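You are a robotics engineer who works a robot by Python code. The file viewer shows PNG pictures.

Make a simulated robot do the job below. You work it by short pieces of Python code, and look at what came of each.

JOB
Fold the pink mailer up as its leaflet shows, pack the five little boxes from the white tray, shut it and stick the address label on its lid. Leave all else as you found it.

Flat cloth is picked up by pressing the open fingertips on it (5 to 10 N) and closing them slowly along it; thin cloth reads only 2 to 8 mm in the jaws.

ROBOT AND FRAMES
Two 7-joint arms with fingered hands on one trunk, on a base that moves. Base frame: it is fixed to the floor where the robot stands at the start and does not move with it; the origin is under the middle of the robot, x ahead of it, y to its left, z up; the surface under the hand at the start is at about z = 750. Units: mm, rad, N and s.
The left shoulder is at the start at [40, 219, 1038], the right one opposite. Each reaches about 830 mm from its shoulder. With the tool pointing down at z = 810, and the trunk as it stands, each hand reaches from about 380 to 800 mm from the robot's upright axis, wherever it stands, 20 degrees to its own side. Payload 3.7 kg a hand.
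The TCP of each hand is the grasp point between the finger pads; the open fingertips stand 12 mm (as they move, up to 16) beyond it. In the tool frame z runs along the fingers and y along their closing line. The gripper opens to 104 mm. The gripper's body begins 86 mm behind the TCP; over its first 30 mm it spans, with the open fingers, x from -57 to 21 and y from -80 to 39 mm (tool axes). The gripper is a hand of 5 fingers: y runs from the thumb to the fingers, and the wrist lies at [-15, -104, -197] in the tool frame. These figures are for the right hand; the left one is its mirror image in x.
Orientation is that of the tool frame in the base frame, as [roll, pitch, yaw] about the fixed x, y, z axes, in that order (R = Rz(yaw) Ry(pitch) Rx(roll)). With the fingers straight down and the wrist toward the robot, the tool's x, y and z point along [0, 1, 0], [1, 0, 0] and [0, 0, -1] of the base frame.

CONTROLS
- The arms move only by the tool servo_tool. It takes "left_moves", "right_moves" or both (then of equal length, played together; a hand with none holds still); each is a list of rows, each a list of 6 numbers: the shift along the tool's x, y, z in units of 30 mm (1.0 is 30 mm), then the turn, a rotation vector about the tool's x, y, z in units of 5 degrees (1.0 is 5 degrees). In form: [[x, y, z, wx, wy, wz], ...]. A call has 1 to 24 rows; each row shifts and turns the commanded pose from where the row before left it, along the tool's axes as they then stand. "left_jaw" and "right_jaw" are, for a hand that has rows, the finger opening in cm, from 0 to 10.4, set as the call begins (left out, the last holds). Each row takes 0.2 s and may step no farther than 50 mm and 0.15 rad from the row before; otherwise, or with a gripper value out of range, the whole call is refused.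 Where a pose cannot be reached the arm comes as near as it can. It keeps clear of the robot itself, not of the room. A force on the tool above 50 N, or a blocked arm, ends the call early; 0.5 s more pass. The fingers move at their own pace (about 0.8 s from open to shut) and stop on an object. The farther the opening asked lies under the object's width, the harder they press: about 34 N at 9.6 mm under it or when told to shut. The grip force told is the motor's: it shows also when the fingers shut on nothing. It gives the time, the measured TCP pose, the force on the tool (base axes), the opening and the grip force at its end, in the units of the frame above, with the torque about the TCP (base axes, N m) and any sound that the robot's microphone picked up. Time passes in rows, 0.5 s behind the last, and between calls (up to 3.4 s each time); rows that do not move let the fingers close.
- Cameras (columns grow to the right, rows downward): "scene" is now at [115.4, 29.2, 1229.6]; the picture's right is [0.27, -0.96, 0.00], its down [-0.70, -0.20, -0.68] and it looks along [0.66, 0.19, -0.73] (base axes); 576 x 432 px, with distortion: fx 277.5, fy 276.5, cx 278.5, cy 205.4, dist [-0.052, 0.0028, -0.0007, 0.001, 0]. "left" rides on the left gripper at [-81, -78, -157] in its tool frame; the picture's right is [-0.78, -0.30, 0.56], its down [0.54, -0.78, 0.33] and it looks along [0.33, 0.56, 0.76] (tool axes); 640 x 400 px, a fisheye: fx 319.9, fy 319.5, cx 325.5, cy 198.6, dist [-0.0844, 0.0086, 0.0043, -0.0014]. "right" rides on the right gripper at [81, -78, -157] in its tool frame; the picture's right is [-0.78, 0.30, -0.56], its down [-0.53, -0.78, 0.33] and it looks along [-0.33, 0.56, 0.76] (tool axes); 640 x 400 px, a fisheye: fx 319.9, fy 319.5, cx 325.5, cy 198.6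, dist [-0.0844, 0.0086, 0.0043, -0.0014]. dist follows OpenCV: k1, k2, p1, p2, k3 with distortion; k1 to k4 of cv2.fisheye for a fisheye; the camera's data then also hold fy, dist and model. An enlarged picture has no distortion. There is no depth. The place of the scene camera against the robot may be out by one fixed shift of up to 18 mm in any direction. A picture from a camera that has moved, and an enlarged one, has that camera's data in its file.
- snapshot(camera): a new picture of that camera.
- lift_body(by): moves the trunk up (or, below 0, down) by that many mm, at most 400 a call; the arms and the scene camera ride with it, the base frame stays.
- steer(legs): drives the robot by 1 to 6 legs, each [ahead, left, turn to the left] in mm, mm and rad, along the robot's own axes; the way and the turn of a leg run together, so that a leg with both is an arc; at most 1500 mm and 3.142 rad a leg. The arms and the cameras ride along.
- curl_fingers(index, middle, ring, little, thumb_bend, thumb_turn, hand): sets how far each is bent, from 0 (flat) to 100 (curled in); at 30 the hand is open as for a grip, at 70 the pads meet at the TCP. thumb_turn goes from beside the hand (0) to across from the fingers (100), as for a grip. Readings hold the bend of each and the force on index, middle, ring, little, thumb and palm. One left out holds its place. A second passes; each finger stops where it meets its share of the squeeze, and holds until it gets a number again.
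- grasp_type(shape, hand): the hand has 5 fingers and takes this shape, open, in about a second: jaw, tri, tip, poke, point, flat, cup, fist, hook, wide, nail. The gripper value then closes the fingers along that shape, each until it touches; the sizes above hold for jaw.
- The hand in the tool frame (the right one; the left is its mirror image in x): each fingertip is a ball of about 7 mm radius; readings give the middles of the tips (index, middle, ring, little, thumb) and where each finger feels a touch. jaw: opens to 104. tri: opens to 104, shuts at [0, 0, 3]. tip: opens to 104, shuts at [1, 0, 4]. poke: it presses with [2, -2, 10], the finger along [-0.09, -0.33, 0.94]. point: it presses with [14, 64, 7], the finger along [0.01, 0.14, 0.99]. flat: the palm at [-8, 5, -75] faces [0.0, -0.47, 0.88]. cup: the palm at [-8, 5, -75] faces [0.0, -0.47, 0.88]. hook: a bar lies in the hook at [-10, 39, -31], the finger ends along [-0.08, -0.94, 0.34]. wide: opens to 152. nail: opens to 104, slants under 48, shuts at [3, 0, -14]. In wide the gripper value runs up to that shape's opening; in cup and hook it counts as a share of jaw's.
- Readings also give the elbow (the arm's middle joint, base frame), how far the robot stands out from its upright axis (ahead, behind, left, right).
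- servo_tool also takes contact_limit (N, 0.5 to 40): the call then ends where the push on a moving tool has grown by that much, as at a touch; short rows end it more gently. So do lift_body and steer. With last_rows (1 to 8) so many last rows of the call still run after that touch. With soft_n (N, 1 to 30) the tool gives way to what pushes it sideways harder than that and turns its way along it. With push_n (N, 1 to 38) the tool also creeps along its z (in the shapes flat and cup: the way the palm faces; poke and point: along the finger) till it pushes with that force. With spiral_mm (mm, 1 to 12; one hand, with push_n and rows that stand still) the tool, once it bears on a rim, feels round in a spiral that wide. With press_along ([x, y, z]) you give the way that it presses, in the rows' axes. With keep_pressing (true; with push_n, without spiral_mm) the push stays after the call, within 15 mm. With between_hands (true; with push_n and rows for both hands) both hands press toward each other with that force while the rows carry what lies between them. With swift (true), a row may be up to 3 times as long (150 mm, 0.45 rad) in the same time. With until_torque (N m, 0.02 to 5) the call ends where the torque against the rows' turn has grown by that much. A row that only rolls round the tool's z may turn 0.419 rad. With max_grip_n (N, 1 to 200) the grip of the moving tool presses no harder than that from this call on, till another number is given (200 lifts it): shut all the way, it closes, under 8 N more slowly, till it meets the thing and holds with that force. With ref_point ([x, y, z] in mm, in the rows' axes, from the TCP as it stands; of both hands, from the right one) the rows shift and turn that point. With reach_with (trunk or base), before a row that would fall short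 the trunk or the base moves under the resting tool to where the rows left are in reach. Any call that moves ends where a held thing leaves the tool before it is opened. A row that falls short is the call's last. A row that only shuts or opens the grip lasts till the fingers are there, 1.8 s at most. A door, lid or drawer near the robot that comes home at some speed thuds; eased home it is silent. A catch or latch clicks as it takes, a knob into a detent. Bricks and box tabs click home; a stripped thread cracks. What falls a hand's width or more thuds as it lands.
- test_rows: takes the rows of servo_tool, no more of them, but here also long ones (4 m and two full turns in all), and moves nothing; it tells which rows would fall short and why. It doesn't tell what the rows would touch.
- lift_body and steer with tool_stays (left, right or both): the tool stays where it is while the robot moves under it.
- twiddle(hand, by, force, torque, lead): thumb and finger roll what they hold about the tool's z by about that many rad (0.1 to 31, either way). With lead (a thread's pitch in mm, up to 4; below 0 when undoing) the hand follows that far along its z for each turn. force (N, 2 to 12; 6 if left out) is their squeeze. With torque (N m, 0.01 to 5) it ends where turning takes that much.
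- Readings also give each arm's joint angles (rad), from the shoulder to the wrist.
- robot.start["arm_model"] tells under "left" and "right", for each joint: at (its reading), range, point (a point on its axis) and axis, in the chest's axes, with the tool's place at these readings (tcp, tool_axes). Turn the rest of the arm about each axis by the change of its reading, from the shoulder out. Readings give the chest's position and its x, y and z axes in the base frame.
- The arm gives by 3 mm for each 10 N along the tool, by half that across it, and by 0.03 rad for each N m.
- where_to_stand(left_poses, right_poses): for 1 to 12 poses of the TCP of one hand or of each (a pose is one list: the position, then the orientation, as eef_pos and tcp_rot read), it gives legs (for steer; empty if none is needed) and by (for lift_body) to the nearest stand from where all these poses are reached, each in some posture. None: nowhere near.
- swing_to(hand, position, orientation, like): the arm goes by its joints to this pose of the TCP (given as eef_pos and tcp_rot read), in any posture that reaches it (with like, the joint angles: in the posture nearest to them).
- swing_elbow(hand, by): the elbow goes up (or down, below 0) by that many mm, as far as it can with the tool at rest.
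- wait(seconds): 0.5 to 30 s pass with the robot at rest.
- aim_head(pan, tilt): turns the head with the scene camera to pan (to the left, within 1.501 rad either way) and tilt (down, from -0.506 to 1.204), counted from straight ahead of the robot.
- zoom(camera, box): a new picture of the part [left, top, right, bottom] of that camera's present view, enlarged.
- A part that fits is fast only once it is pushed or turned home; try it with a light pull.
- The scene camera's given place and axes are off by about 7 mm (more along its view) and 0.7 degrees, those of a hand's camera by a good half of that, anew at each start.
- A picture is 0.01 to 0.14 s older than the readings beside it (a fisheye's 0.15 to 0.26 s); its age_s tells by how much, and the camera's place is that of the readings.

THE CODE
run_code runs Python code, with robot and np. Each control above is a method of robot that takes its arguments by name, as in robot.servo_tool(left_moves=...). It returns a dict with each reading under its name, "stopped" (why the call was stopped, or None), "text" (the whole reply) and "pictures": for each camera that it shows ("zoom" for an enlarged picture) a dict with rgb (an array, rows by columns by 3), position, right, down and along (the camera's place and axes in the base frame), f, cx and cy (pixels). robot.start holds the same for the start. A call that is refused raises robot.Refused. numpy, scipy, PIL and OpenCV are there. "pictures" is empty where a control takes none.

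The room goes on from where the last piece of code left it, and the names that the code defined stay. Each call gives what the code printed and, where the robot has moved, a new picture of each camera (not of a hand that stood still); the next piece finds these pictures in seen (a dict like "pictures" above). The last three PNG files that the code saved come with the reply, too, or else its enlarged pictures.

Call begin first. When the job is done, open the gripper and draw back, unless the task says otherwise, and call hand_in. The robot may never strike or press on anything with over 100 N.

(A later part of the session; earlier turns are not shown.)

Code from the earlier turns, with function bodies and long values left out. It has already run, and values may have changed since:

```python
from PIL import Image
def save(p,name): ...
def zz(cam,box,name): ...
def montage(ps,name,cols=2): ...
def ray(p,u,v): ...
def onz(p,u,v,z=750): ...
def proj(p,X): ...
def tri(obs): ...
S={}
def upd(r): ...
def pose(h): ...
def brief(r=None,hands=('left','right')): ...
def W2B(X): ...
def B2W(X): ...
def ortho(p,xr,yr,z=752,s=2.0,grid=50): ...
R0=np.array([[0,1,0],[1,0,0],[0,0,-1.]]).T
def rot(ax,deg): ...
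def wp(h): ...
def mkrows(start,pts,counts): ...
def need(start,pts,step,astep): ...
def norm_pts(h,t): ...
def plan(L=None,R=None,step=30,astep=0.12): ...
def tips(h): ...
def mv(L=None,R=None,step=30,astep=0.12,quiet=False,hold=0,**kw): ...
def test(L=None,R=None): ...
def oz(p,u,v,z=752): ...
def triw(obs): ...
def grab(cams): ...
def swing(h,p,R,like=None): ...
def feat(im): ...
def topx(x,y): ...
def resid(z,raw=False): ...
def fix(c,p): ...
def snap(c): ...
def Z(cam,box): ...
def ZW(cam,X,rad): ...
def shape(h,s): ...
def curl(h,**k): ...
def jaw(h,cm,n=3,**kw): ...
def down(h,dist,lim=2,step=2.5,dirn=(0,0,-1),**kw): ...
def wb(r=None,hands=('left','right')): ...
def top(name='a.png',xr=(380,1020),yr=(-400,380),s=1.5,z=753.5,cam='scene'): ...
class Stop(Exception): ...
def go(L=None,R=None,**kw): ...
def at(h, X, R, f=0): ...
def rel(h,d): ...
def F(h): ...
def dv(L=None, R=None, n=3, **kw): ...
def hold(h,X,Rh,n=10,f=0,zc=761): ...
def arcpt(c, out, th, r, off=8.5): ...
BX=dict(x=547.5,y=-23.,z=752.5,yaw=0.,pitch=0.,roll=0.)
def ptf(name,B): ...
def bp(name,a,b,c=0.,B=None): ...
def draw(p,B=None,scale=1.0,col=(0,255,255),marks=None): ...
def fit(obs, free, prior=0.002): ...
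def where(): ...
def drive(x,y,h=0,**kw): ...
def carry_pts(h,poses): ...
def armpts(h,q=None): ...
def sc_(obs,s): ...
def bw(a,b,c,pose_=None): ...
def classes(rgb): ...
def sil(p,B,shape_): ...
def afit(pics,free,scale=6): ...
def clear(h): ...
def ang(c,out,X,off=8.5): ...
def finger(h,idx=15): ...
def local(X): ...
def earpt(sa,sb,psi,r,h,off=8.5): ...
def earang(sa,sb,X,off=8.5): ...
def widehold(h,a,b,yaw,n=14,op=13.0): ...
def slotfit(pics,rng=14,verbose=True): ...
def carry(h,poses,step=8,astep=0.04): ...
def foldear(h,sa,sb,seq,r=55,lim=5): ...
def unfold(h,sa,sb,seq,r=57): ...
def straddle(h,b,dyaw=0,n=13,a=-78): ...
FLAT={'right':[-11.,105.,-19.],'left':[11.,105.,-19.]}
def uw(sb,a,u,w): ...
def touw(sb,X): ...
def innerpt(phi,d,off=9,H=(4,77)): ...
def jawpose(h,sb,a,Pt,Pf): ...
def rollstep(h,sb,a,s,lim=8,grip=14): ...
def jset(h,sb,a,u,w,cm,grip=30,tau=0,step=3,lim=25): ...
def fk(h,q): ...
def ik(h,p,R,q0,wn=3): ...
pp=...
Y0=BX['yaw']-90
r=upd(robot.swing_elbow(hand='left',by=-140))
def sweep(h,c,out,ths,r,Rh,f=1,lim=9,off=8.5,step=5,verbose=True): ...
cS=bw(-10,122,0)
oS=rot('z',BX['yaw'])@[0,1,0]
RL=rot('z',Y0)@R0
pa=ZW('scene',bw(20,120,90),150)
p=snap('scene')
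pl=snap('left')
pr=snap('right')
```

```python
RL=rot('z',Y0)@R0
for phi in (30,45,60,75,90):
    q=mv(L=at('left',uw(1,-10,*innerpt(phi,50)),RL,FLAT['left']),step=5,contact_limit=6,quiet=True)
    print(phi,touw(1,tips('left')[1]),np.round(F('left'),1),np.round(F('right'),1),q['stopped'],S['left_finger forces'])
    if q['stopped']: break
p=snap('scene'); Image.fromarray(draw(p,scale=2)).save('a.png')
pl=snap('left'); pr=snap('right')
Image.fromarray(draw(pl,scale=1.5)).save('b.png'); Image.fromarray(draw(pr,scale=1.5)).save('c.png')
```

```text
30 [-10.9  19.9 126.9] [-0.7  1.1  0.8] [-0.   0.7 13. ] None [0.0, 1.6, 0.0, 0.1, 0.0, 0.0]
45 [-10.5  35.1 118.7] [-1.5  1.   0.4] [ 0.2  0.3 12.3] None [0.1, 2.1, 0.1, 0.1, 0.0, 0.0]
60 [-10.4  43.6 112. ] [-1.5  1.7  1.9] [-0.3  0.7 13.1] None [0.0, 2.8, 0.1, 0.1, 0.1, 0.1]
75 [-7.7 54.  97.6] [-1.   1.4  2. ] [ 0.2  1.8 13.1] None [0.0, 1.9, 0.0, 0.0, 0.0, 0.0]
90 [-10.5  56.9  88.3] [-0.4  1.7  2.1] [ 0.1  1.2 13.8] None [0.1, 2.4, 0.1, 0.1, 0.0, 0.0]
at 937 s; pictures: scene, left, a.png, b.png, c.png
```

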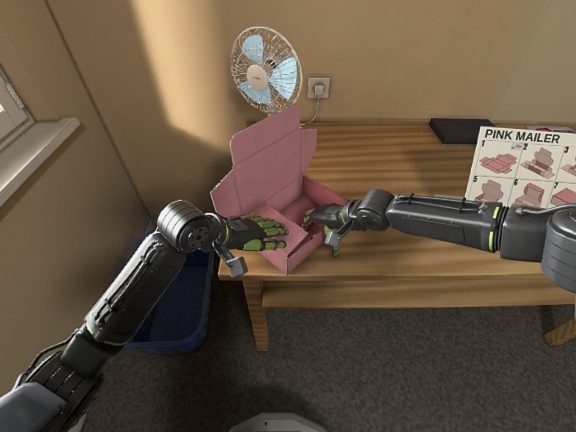

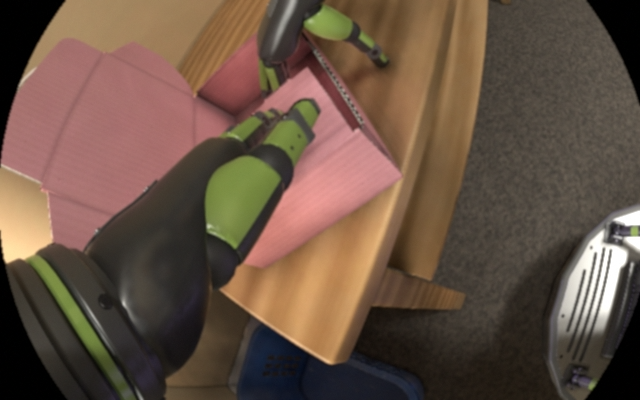

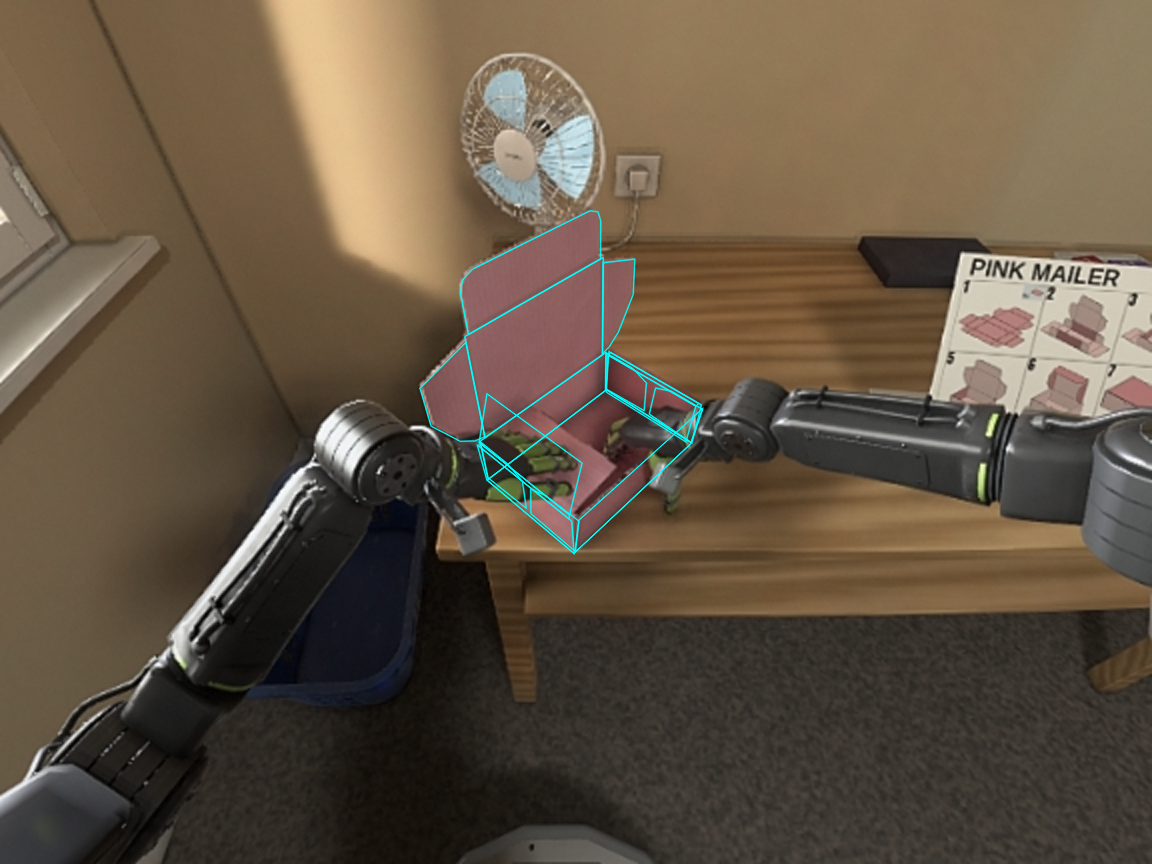

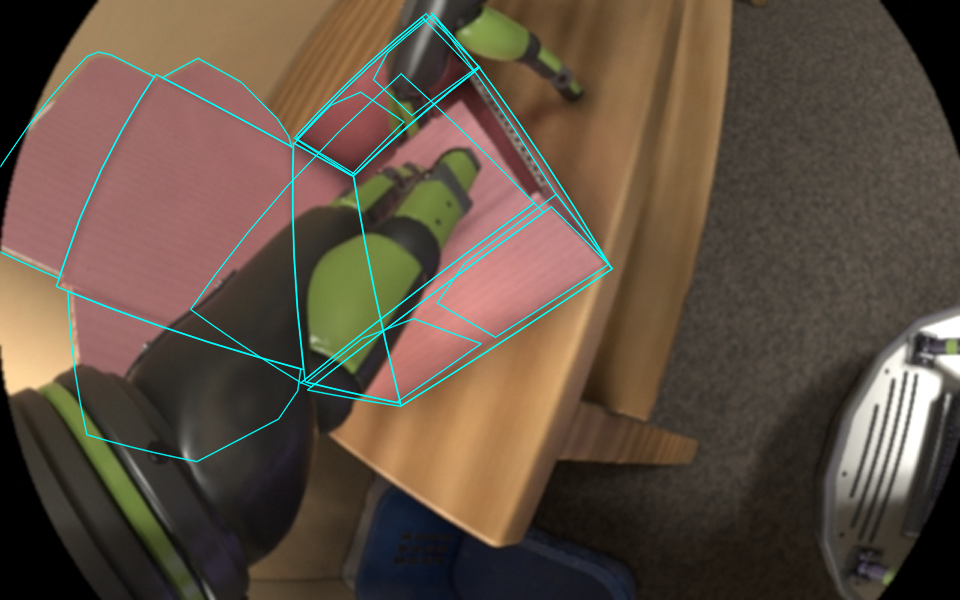

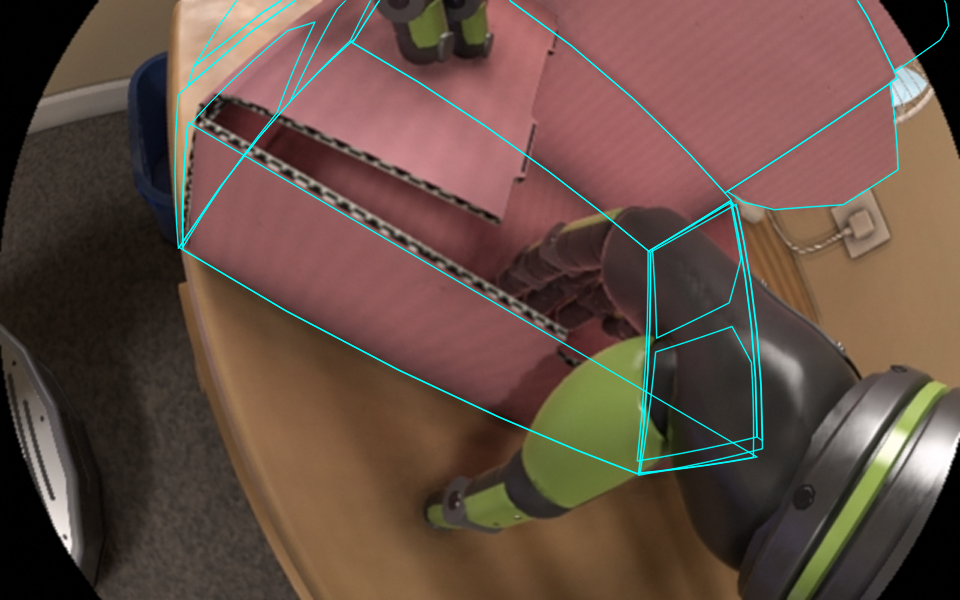

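```python
for phi,tl in ((100,8),(112,16),(122,22)):
    Rh=rot('z',Y0)@rot('y',tl)@R0
    q=mv(L=at('left',uw(1,-10,*innerpt(phi,52)),Rh,FLAT['left']),step=5,astep=0.05,contact_limit=6,quiet=True)
    print(phi,touw(1,tips('left')[1]),np.round(F('left'),1),np.round(F('right'),1),q['stopped'],S['left_finger forces'])
    if q['stopped']: break
p=snap('scene'); Image.fromarray(draw(p,scale=2)).save('a.png')
pl=snap('left'); pr=snap('right')
Image.fromarray(draw(pl,scale=1.5)).save('b.png'); Image.fromarray(draw(pr,scale=1.5)).save('c.png')
```

```text
100 [-10.2  55.1  74.6] [1.  0.1 2.6] [ 1.6  0.8 12.4] None [0.1, 2.2, 0.0, 0.0, 0.1, 0.1]
112 [-13.9  59.1  69.6] [-0.6  0.6  3.2] [-0.2  1.5 13.5] None [0.4, 0.8, 0.9, 0.1, 0.1, 0.0]
122 [-10.   54.6  59.7] [ 0.1 -1.5  1.7] [ 0.3  1.7 12.9] None [0.1, 2.1, 0.0, 0.1, 0.0, 0.1]
at 941 s; pictures: scene, left, a.png, b.png, c.png
```

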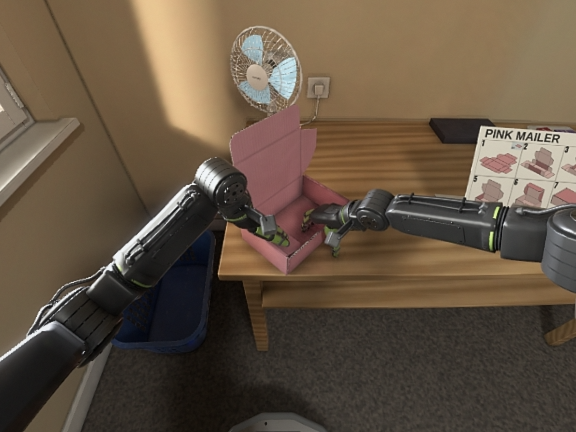

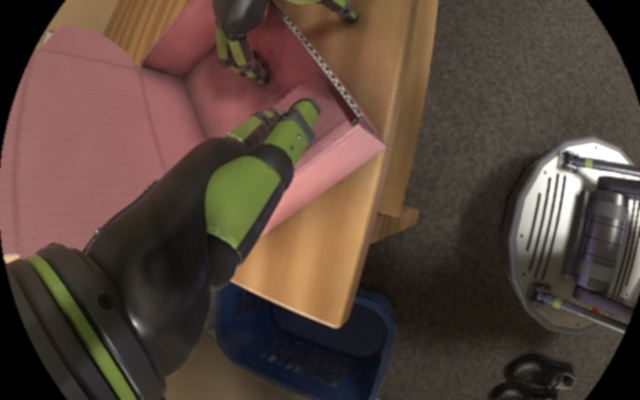

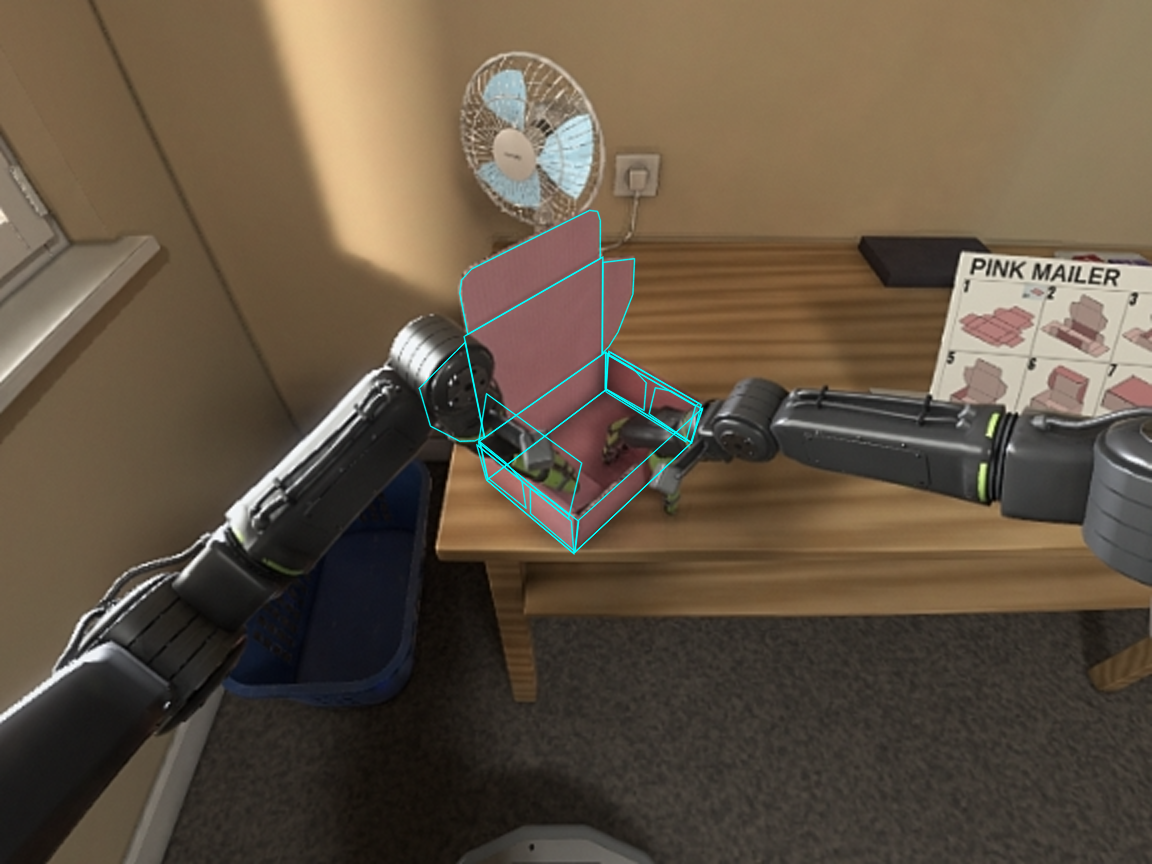

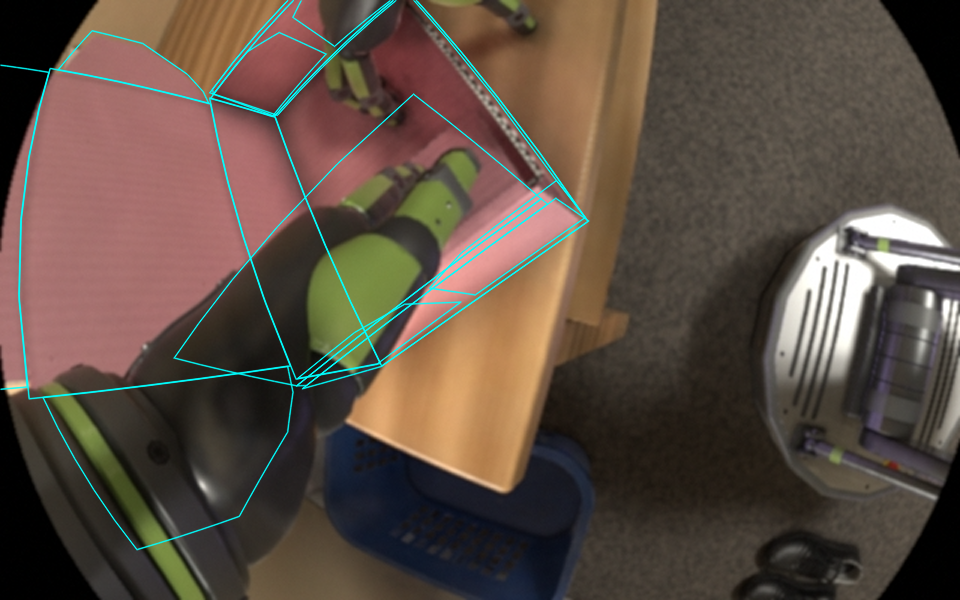

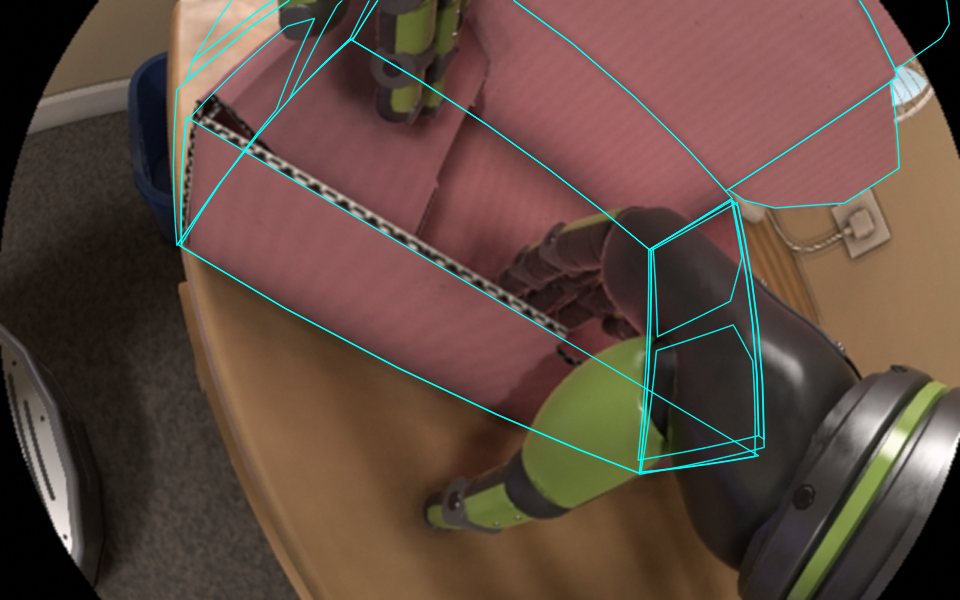

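```python
for (u,w),tl in (((45,100),12),((15,125),4),((-35,140),0),((-70,140),0)):
    Rh=rot('z',Y0)@rot('y',tl)@R0
    q=mv(L=at('left',uw(1,-10,u,w),Rh,FLAT['left']),step=8,astep=0.05,contact_limit=6,quiet=True)
    print(u,w,touw(1,tips('left')[1]),np.round(F('left'),1),np.round(F('right'),1),q['stopped'],S['left_finger forces'],'reach' if 'out of reach' in q['text'] else '',clear('left'))
    if q['stopped'] or 'out of reach' in q['text']: break
p=snap('scene'); pr=snap('right'); pl=snap('left')
BX.update(oL=68,sL=38,iL=38)
Image.fromarray(draw(p,scale=2)).save('a.png')
Image.fromarray(draw(pl,scale=1.5)).save('b.png'); Image.fromarray(draw(pr,scale=1.5)).save('c.png')
```

```text
45 100 [-9.5 46.8 95.3] [-0.1  0.8  0.5] [ 0.2  0.5 13.1] None [0.1, 0.4, 0.0, 0.0, 0.0, 0.1]  {'leaf': 507, 'fan': 362, 'sill': 354, 'elbow': [211.0, 420.0, 939.0]}
15 125 [ -9.6  14.9 125.2] [ 0.5 -1.1  0. ] [-0.   1.2 12.4] None [0.0, 0.1, 0.0, 0.1, 0.0, 0.1]  {'leaf': 546, 'fan': 396, 'sill': 315, 'elbow': [173.0, 460.0, 926.0]}
-35 140 [ -9.1 -33.5 141.1] [-0.1 -0.4 -0.8] [ 0.1  1.  13.7] None [0.0, 0.0, 0.0, 0.0, 0.1, 0.1]  {'leaf': 593, 'fan': 438, 'sill': 271, 'elbow': [130.0, 503.0, 924.0]}
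-70 140 [ -8.4 -67.3 140. ] [-0.4 -0.2 -1. ] [ 0.2  1.  12.6] None [0.0, 0.1, 0.0, 0.0, 0.0, 0.0]  {'leaf': 621, 'fan': 465, 'sill': 247, 'elbow': [104.0, 528.0, 931.0]}
at 948 s; pictures: scene, left, a.png, b.png, c.png
```

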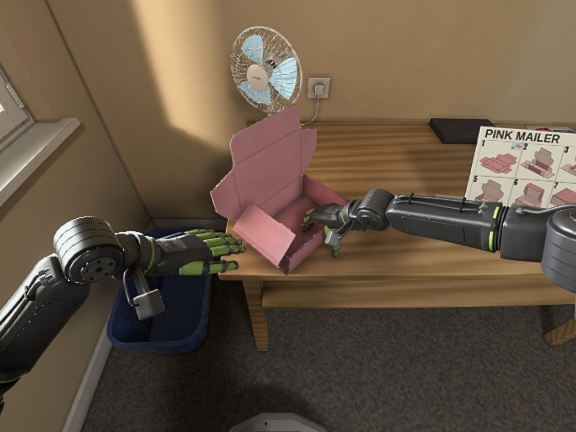

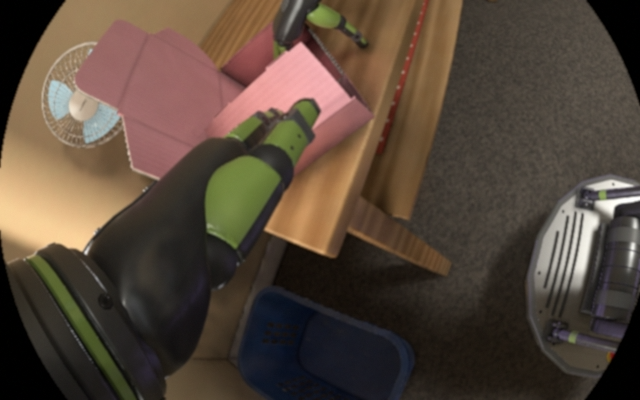

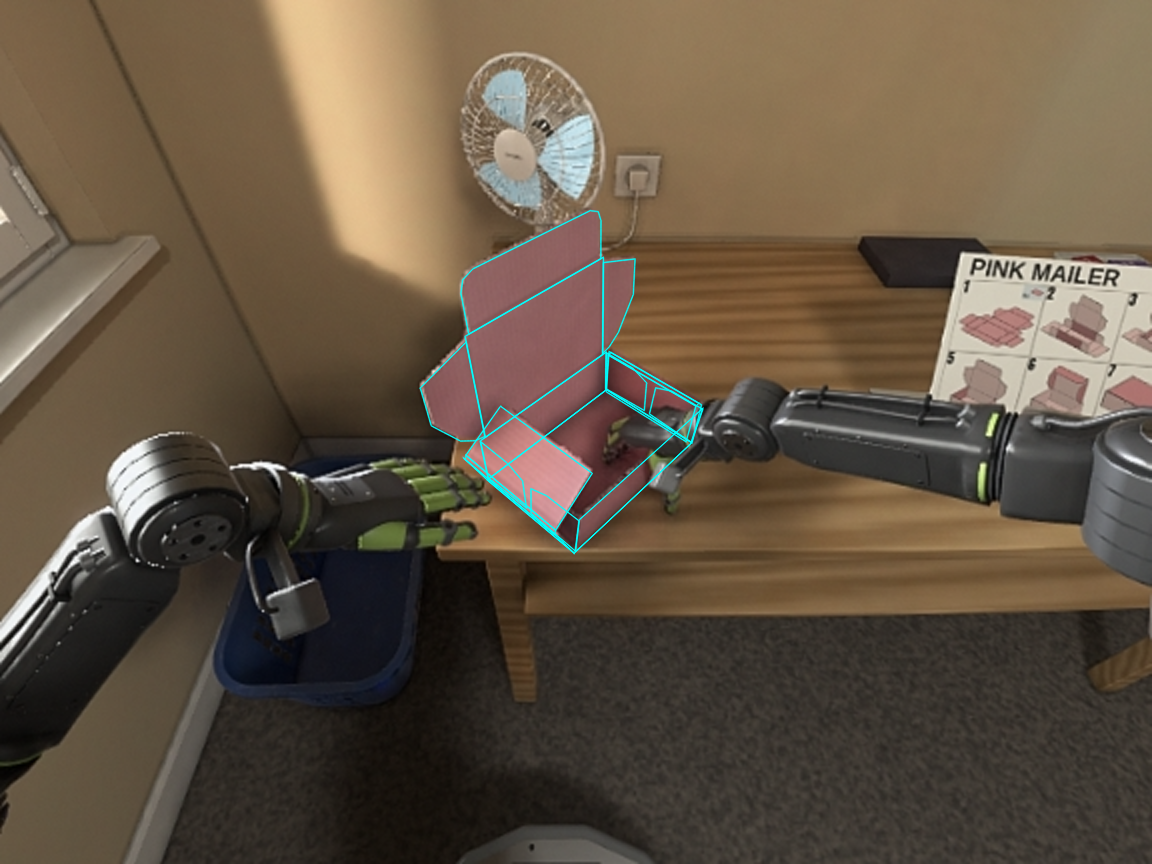

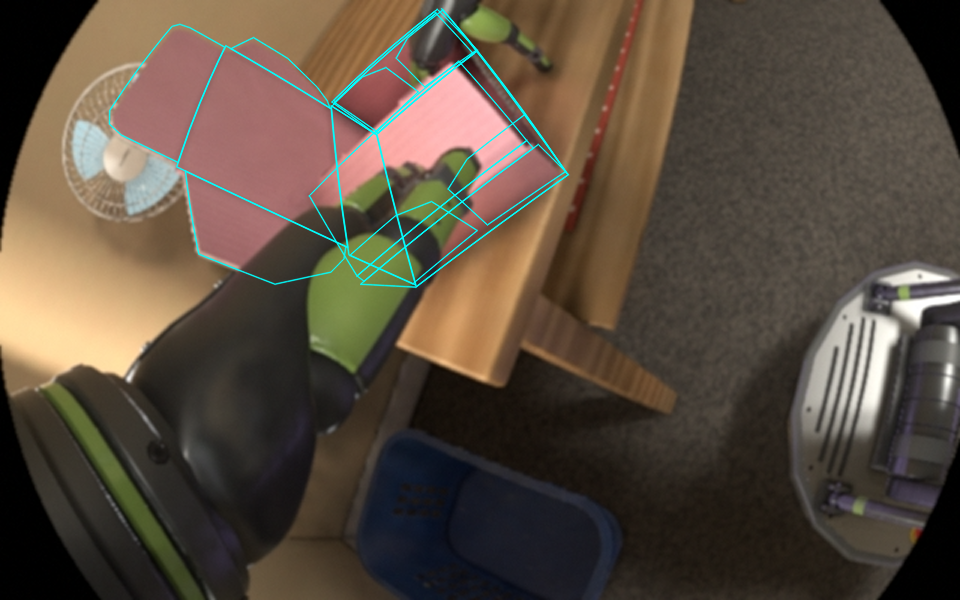

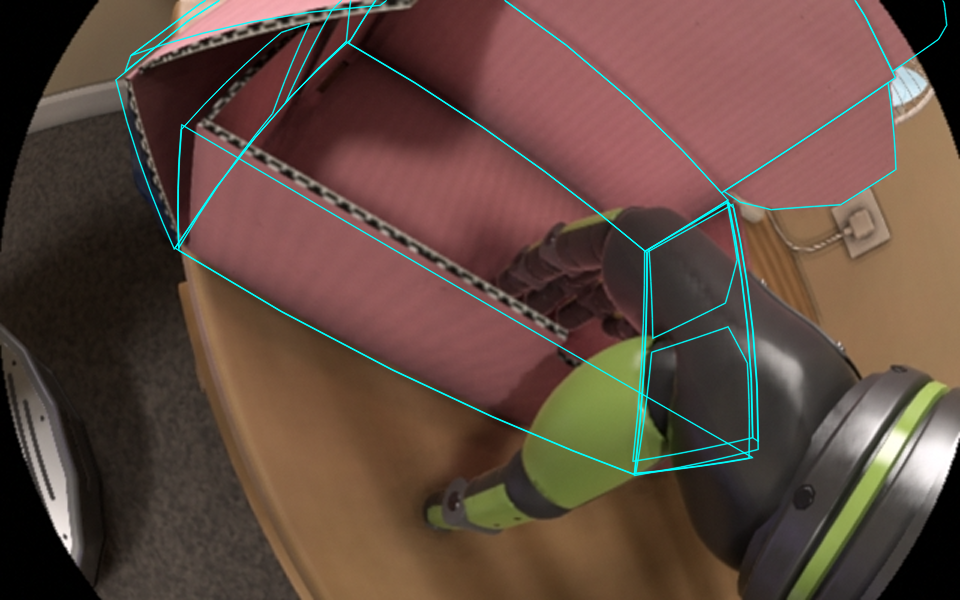

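```python
pt,cm,tau=jawpose('left',1,-10,(-135,60),(-60,146)); print(pt[0],cm,tau)
print(test(L=pt))
go(L=pt,step=15,astep=0.08,contact_limit=6)
shape('left','jaw'); jaw('left',10.0)
T=tips('left'); print(touw(1,T[1]),touw(1,T[4]),clear('left'),S['left_joint angles'],F('right'))
p=snap('scene'); Image.fromarray(draw(p,scale=2)).save('a.png')
```

```text
[402.901 213.226 857.472] 9.910959644131601 48.90854429445946
every row is in reach
left fingertips at the last pose, as now bent (base frame): [[303.0, 915.0, 947.0], [325.0, 928.0, 950.0], [330.0, 950.0, 946.0], [325.0, 982.0, 938.0], [251.0, 918.0, 930.0]]
{'stopped': None, 'text': 'every row is in reach\nleft fingertips at the last pose, as now bent (base frame): [[303.0, 915.0, 947.0], [325.0, 928.0, 950.0], [330.0, 950.0, 946.0], [325.0, 982.0, 938.0], [251.0, 918.0, 930.0]]', 'every row is in reach': '', 'left fingertips at the last pose, as now bent (base frame)': [[303.0, 915.0, 947.0], [325.0, 928.0, 950.0], [330.0, 950.0, 946.0], [325.0, 982.0, 938.0], [251.0, 918.0, 930.0]], 'pictures': {}}
[  1.3 -60.3 145.6] [ -10.1 -136.2   60.8] {'leaf': 613, 'fan': 460, 'sill': 201, 'elbow': [46.0, 573.0, 956.0]} [0.168, 0.894, -0.761, 2.009, 1.48, 0.051, -0.737] [ 0.518  0.837 12.5  ]
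at 954 s; pictures: scene, left, a.png
```

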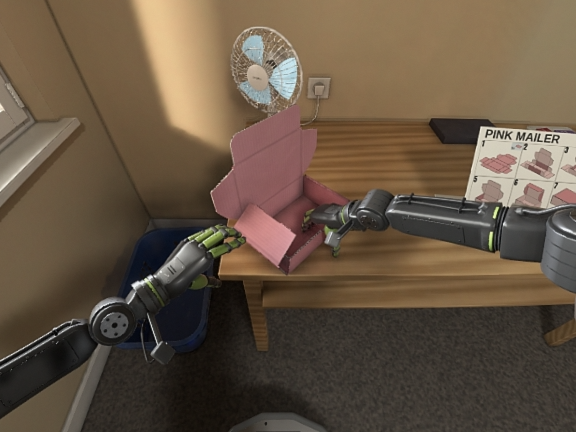

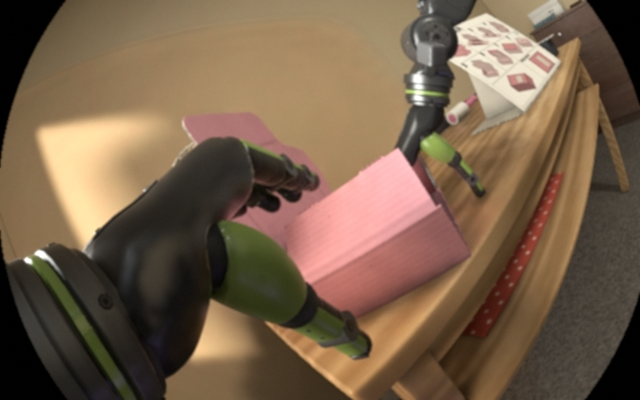

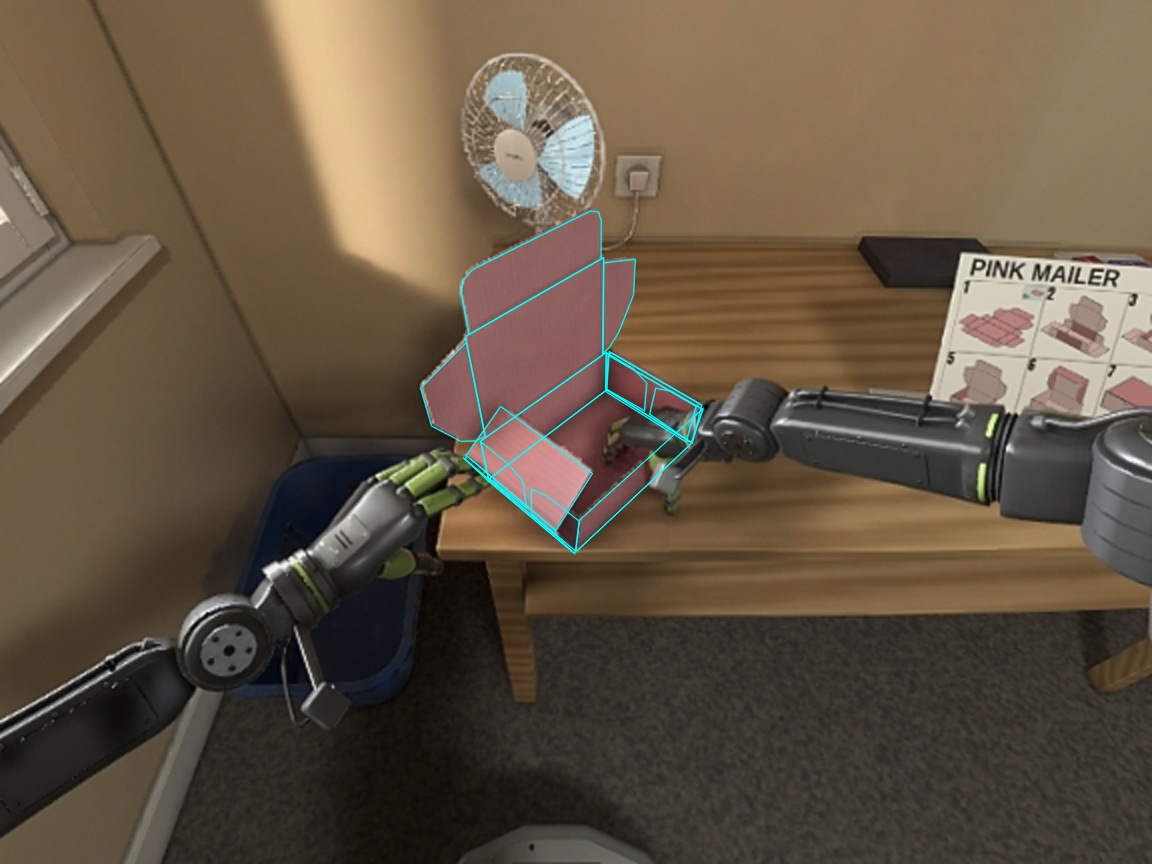

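```python
for s in (((-72,36),(3,122)),((-44,33),(17,108)),((-23,35),(32,98)),((-11,38),innerpt(92,43))):
    rollstep('left',1,-10,s)
BX.update(oL=88,sL=47,iL=47)
p=snap('scene'); pr=snap('right'); pl=snap('left')
Image.fromarray(draw(p,scale=2)).save('a.png')
Image.fromarray(draw(pl,scale=1.5)).save('b.png'); Image.fromarray(draw(pr,scale=1.5)).save('c.png')
```

```text
9.9 49 f [  2.5   4.  118.3] t [ -8.9 -71.9  33.5] [-0.1  0.5  0.1] [0.0, 0.0, 0.0, 0.0, 0.0, 0.0] o [ 0.1  0.4 12.2]
8.2 51 f [  1.3  16.  107.1] t [-10.1 -40.9  36.3] [-0.  -0.3 -0.7] [0.0, 0.1, 0.1, 0.1, 0.0, 0.0] o [ 1.8  0.6 12.6]
6.9 49 f [ 1.5 33.6 97.5] t [ -9.  -22.4  35.2] [-0.7  0.1  0.6] [0.0, 0.6, 0.1, 0.1, 0.0, 0.0] o [ 2.1  1.  12.6]
6.0 39 f [ 0.9 47.7 83.1] t [-10.2 -11.7  36.9] [ 0.5 -0.4 -0.2] [0.3, 0.2, 0.0, 0.1, 0.1, 0.1] o [ 0.4  0.5 13.5]
at 964 s; pictures: scene, left, a.png, b.png, c.png
```

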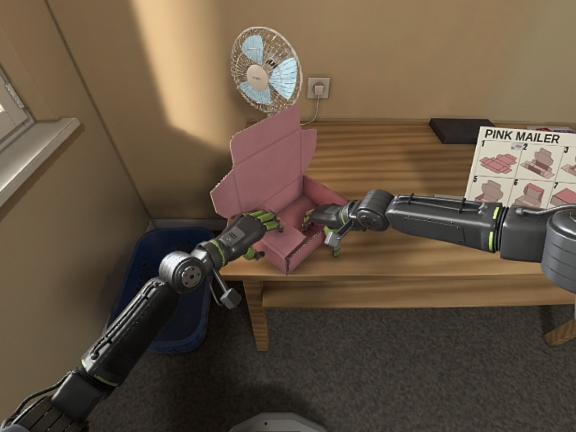

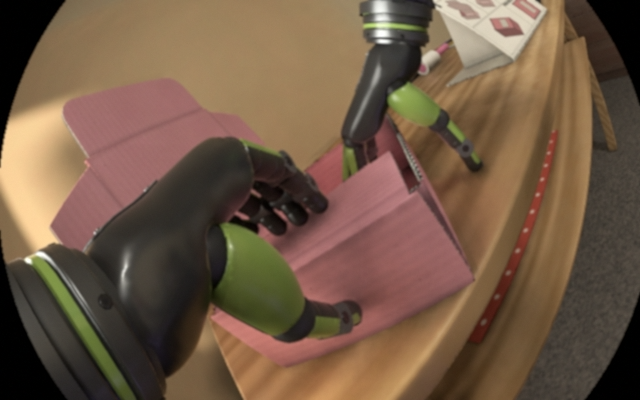

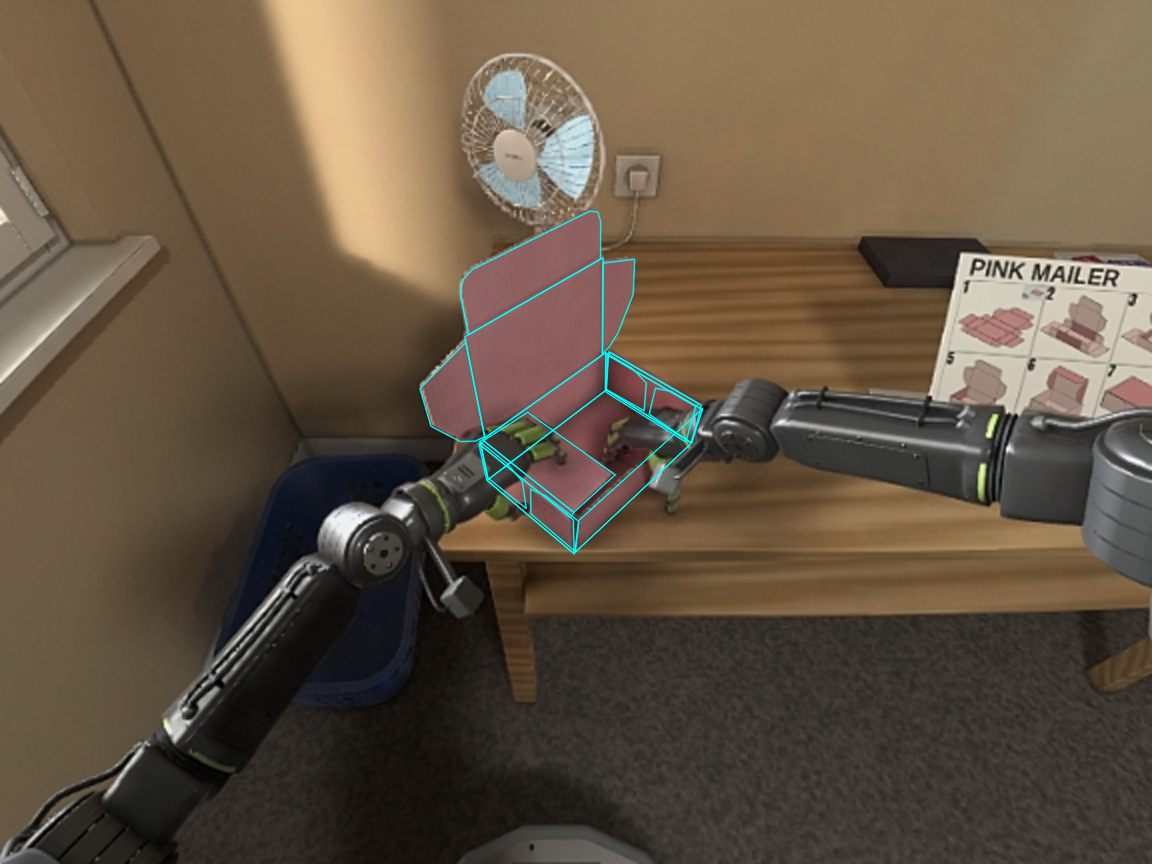

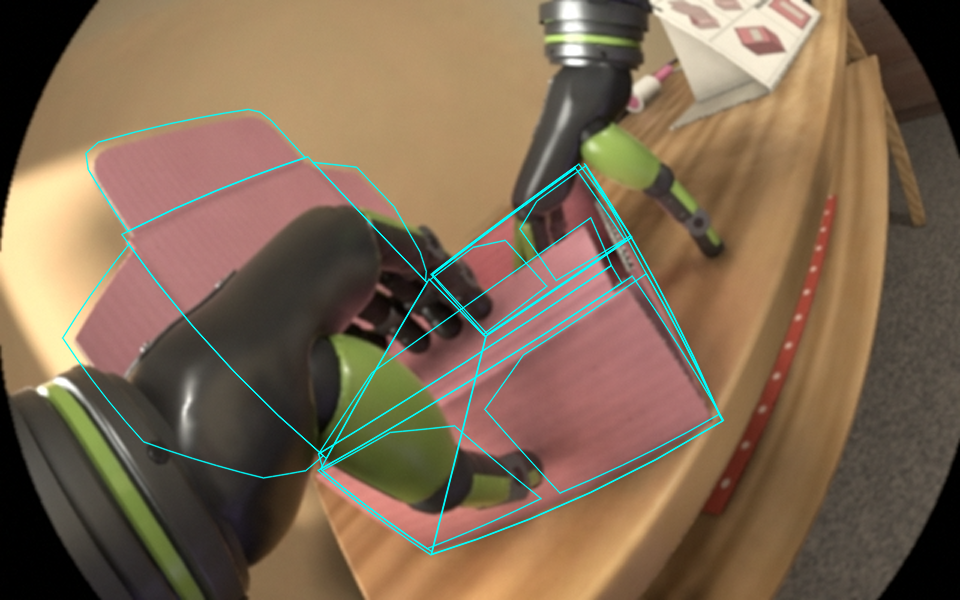

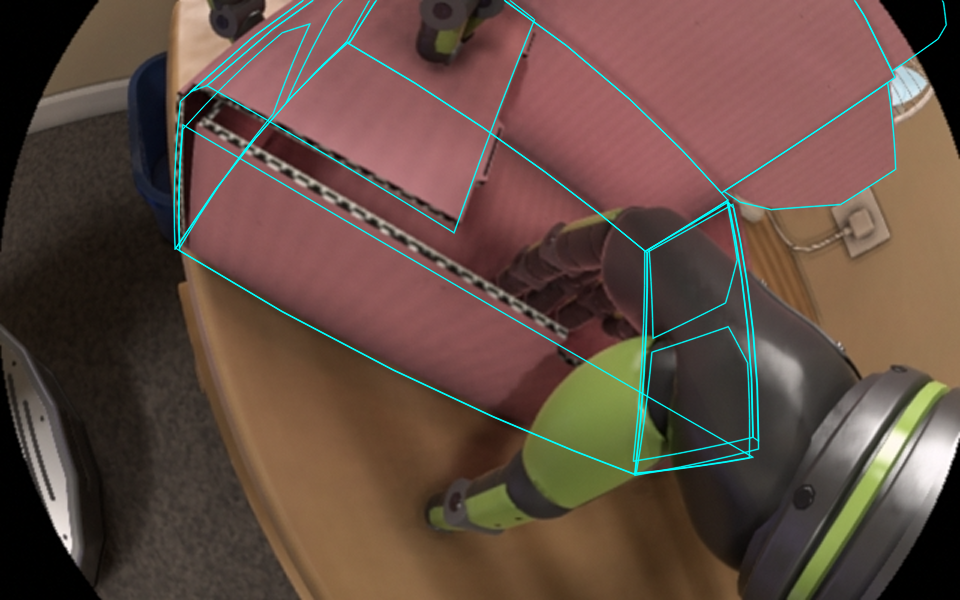

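```python
BX.update(x=570.3,y=65.2)
for s in (((-10,38),innerpt(110,43)),((-10,38),innerpt(130,44)),((-10,36),innerpt(148,45))):
    rollstep('left',1,-10,s)
BX.update(oL=90,sL=75,iL=75)
p=snap('scene'); pr=snap('right'); pl=snap('left')
Image.fromarray(draw(p,scale=2)).save('a.png')
Image.fromarray(draw(pl,scale=1.5)).save('b.png'); Image.fromarray(draw(pr,scale=1.5)).save('c.png')
```

```text
5.1 30 f [ 0.4 45.7 71.1] t [-11.8  -8.5  40.8] [-1.3  1.   3. ] [0.8, 1.7, 0.4, 0.0, 1.2, 0.0] o [ 2.7  1.2 13.2]
4.1 18 f [ 1.6 43.7 53.9] t [-8.6 -6.4 39.5] [ 0.5 -1.6  0.6] [1.2, 0.7, 0.1, 0.0, 0.0, 0.0] o [ 1.8  0.9 12.3]
3.1 9 f [ 0.6 34.6 43.8] t [-11.1  -5.2  38.2] [2.1 0.3 1.9] [2.5, 0.9, 0.2, 0.0, 2.2, 0.0] o [ 0.9  1.2 12.3]
at 969 s; pictures: scene, left, a.png, b.png, c.png
```

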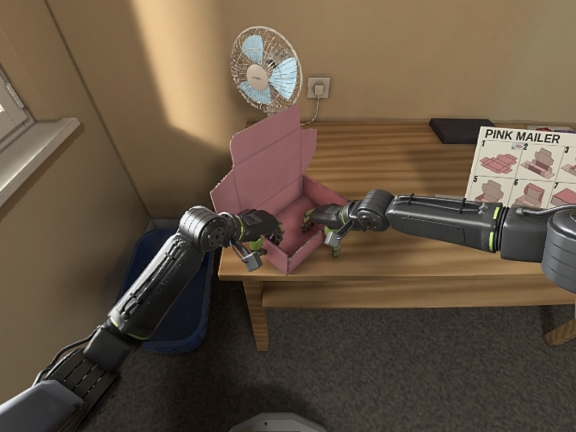

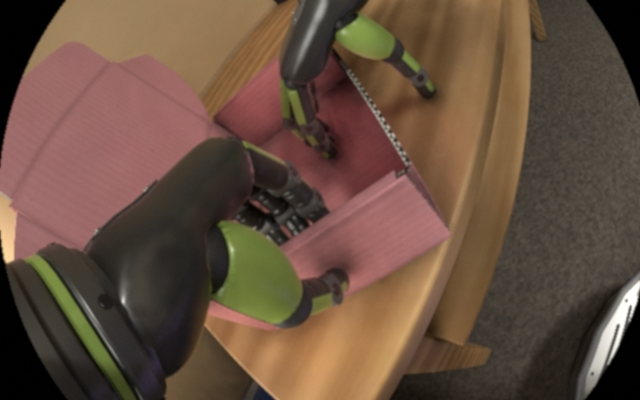

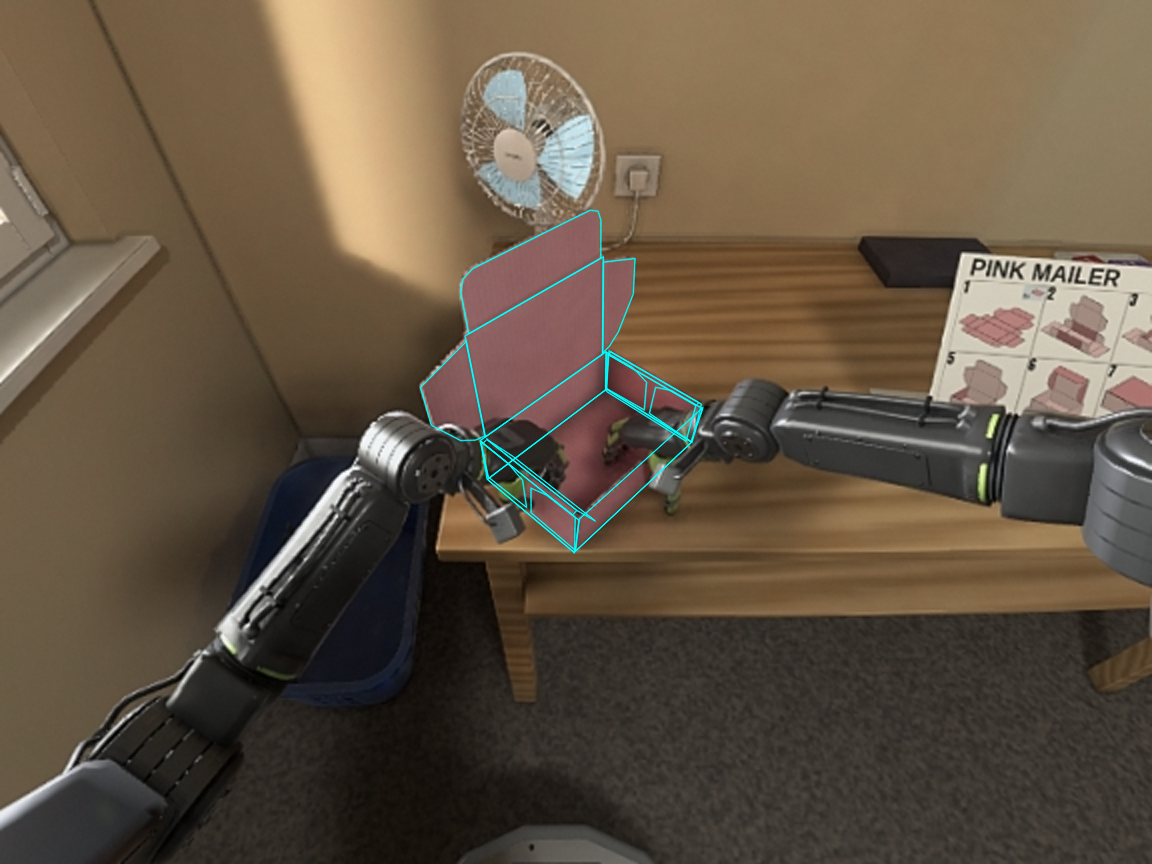

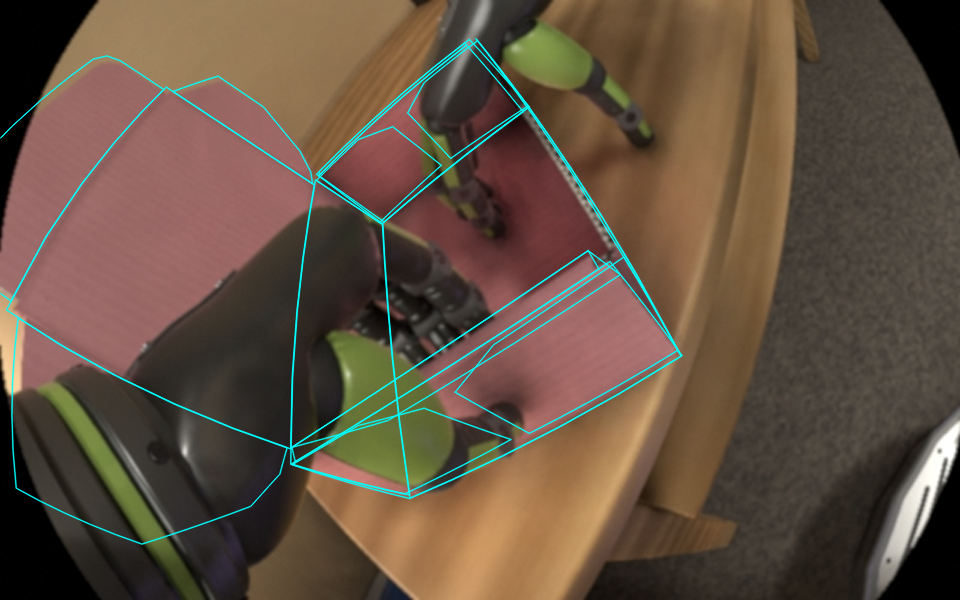

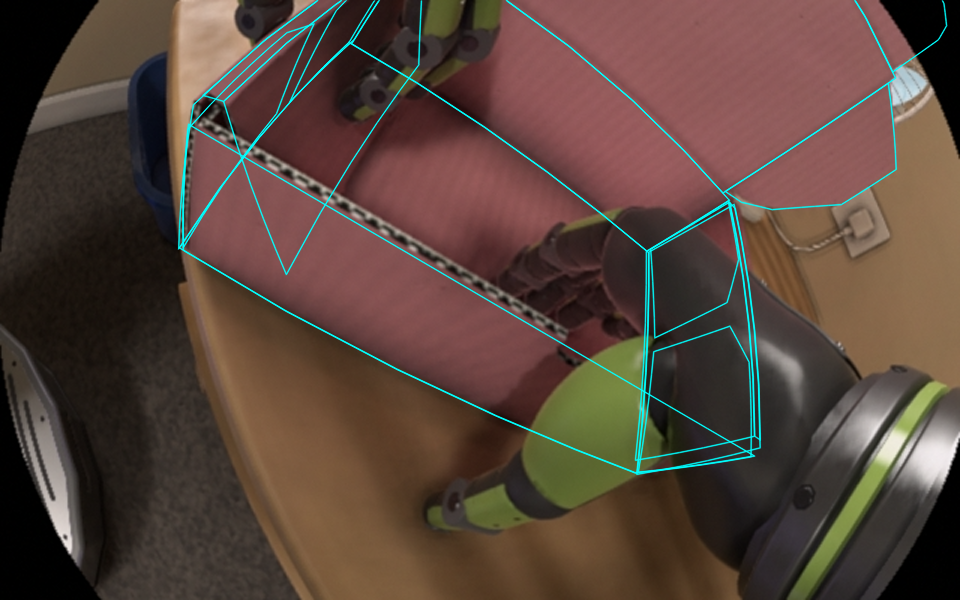

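```python
for u,w,cm in ((14,36,3.0),(15.5,22,3.0),(13,22,2.3),(11,22,1.7),(8.5,22,1.1),(7,22,0.6)):
    q=jset('left',1,-10,u,w,cm); print(q.get('heard'))
BX.update(oL=90,sL=90,iL=90)
pr=ZW('right',uw(1,0,15,20),110); save(pr,'c.png')
pl=snap('left'); Image.fromarray(draw(pl,scale=1.5)).save('b.png')
```

```text
3.0 w 30.7 g 0.1 f [ 2.  37.5 34.4] t [-10.6  -3.5  36.7] [-0.7 -0.7  1.2] [1.4, 1.0, 0.1, 0.0, 2.4, 0.1] o [ 0.8  1.4 13.3]
None
3.0 w 30.0 g 0.1 f [ 0.9 38.3 23. ] t [-11.4  -2.9  25.2] [-3.4  2.2  3.8] [1.5, 0.3, 0.0, 0.1, 5.4, 0.1] o [ 1.9  1.6 12.1]
None
2.3 w 25.5 g 6.5 f [ 1.  34.4 21.4] t [-10.1  -3.6  23.5] [-0.6  0.6  3.9] [3.0, 1.4, 1.4, 0.0, 5.8, 0.0] o [ 1.   2.1 13.6]
None
1.7 w 20.6 g 15.5 f [ 1.2 27.4 21.4] t [-10.6  -3.7  23.4] [0.4 0.7 2.5] [7.7, 3.3, 2.0, 0.0, 13.3, 0.0] o [ 1.2  1.3 12.5]
None
1.1 w 11.9 g 9.3 f [ 3.3 19.6 20.1] t [-7.6 -0.4 22.7] [-4.   0.1  1.9] [5.2, 2.4, 0.2, 0.0, 11.6, 0.1] o [ 1.5  1.  13. ]
  > heard: click, click
click, click
0.6 w 10.7 g 18.0 f [ 0.1 20.6 21.7] t [-9.5  1.3 24.3] [-0.5  2.4  0. ] [6.8, 3.9, 0.7, 1.2, 14.8, 0.0] o [-0.   0.6 13.5]
None
at 978 s; pictures: scene, left, c.png, b.png
```

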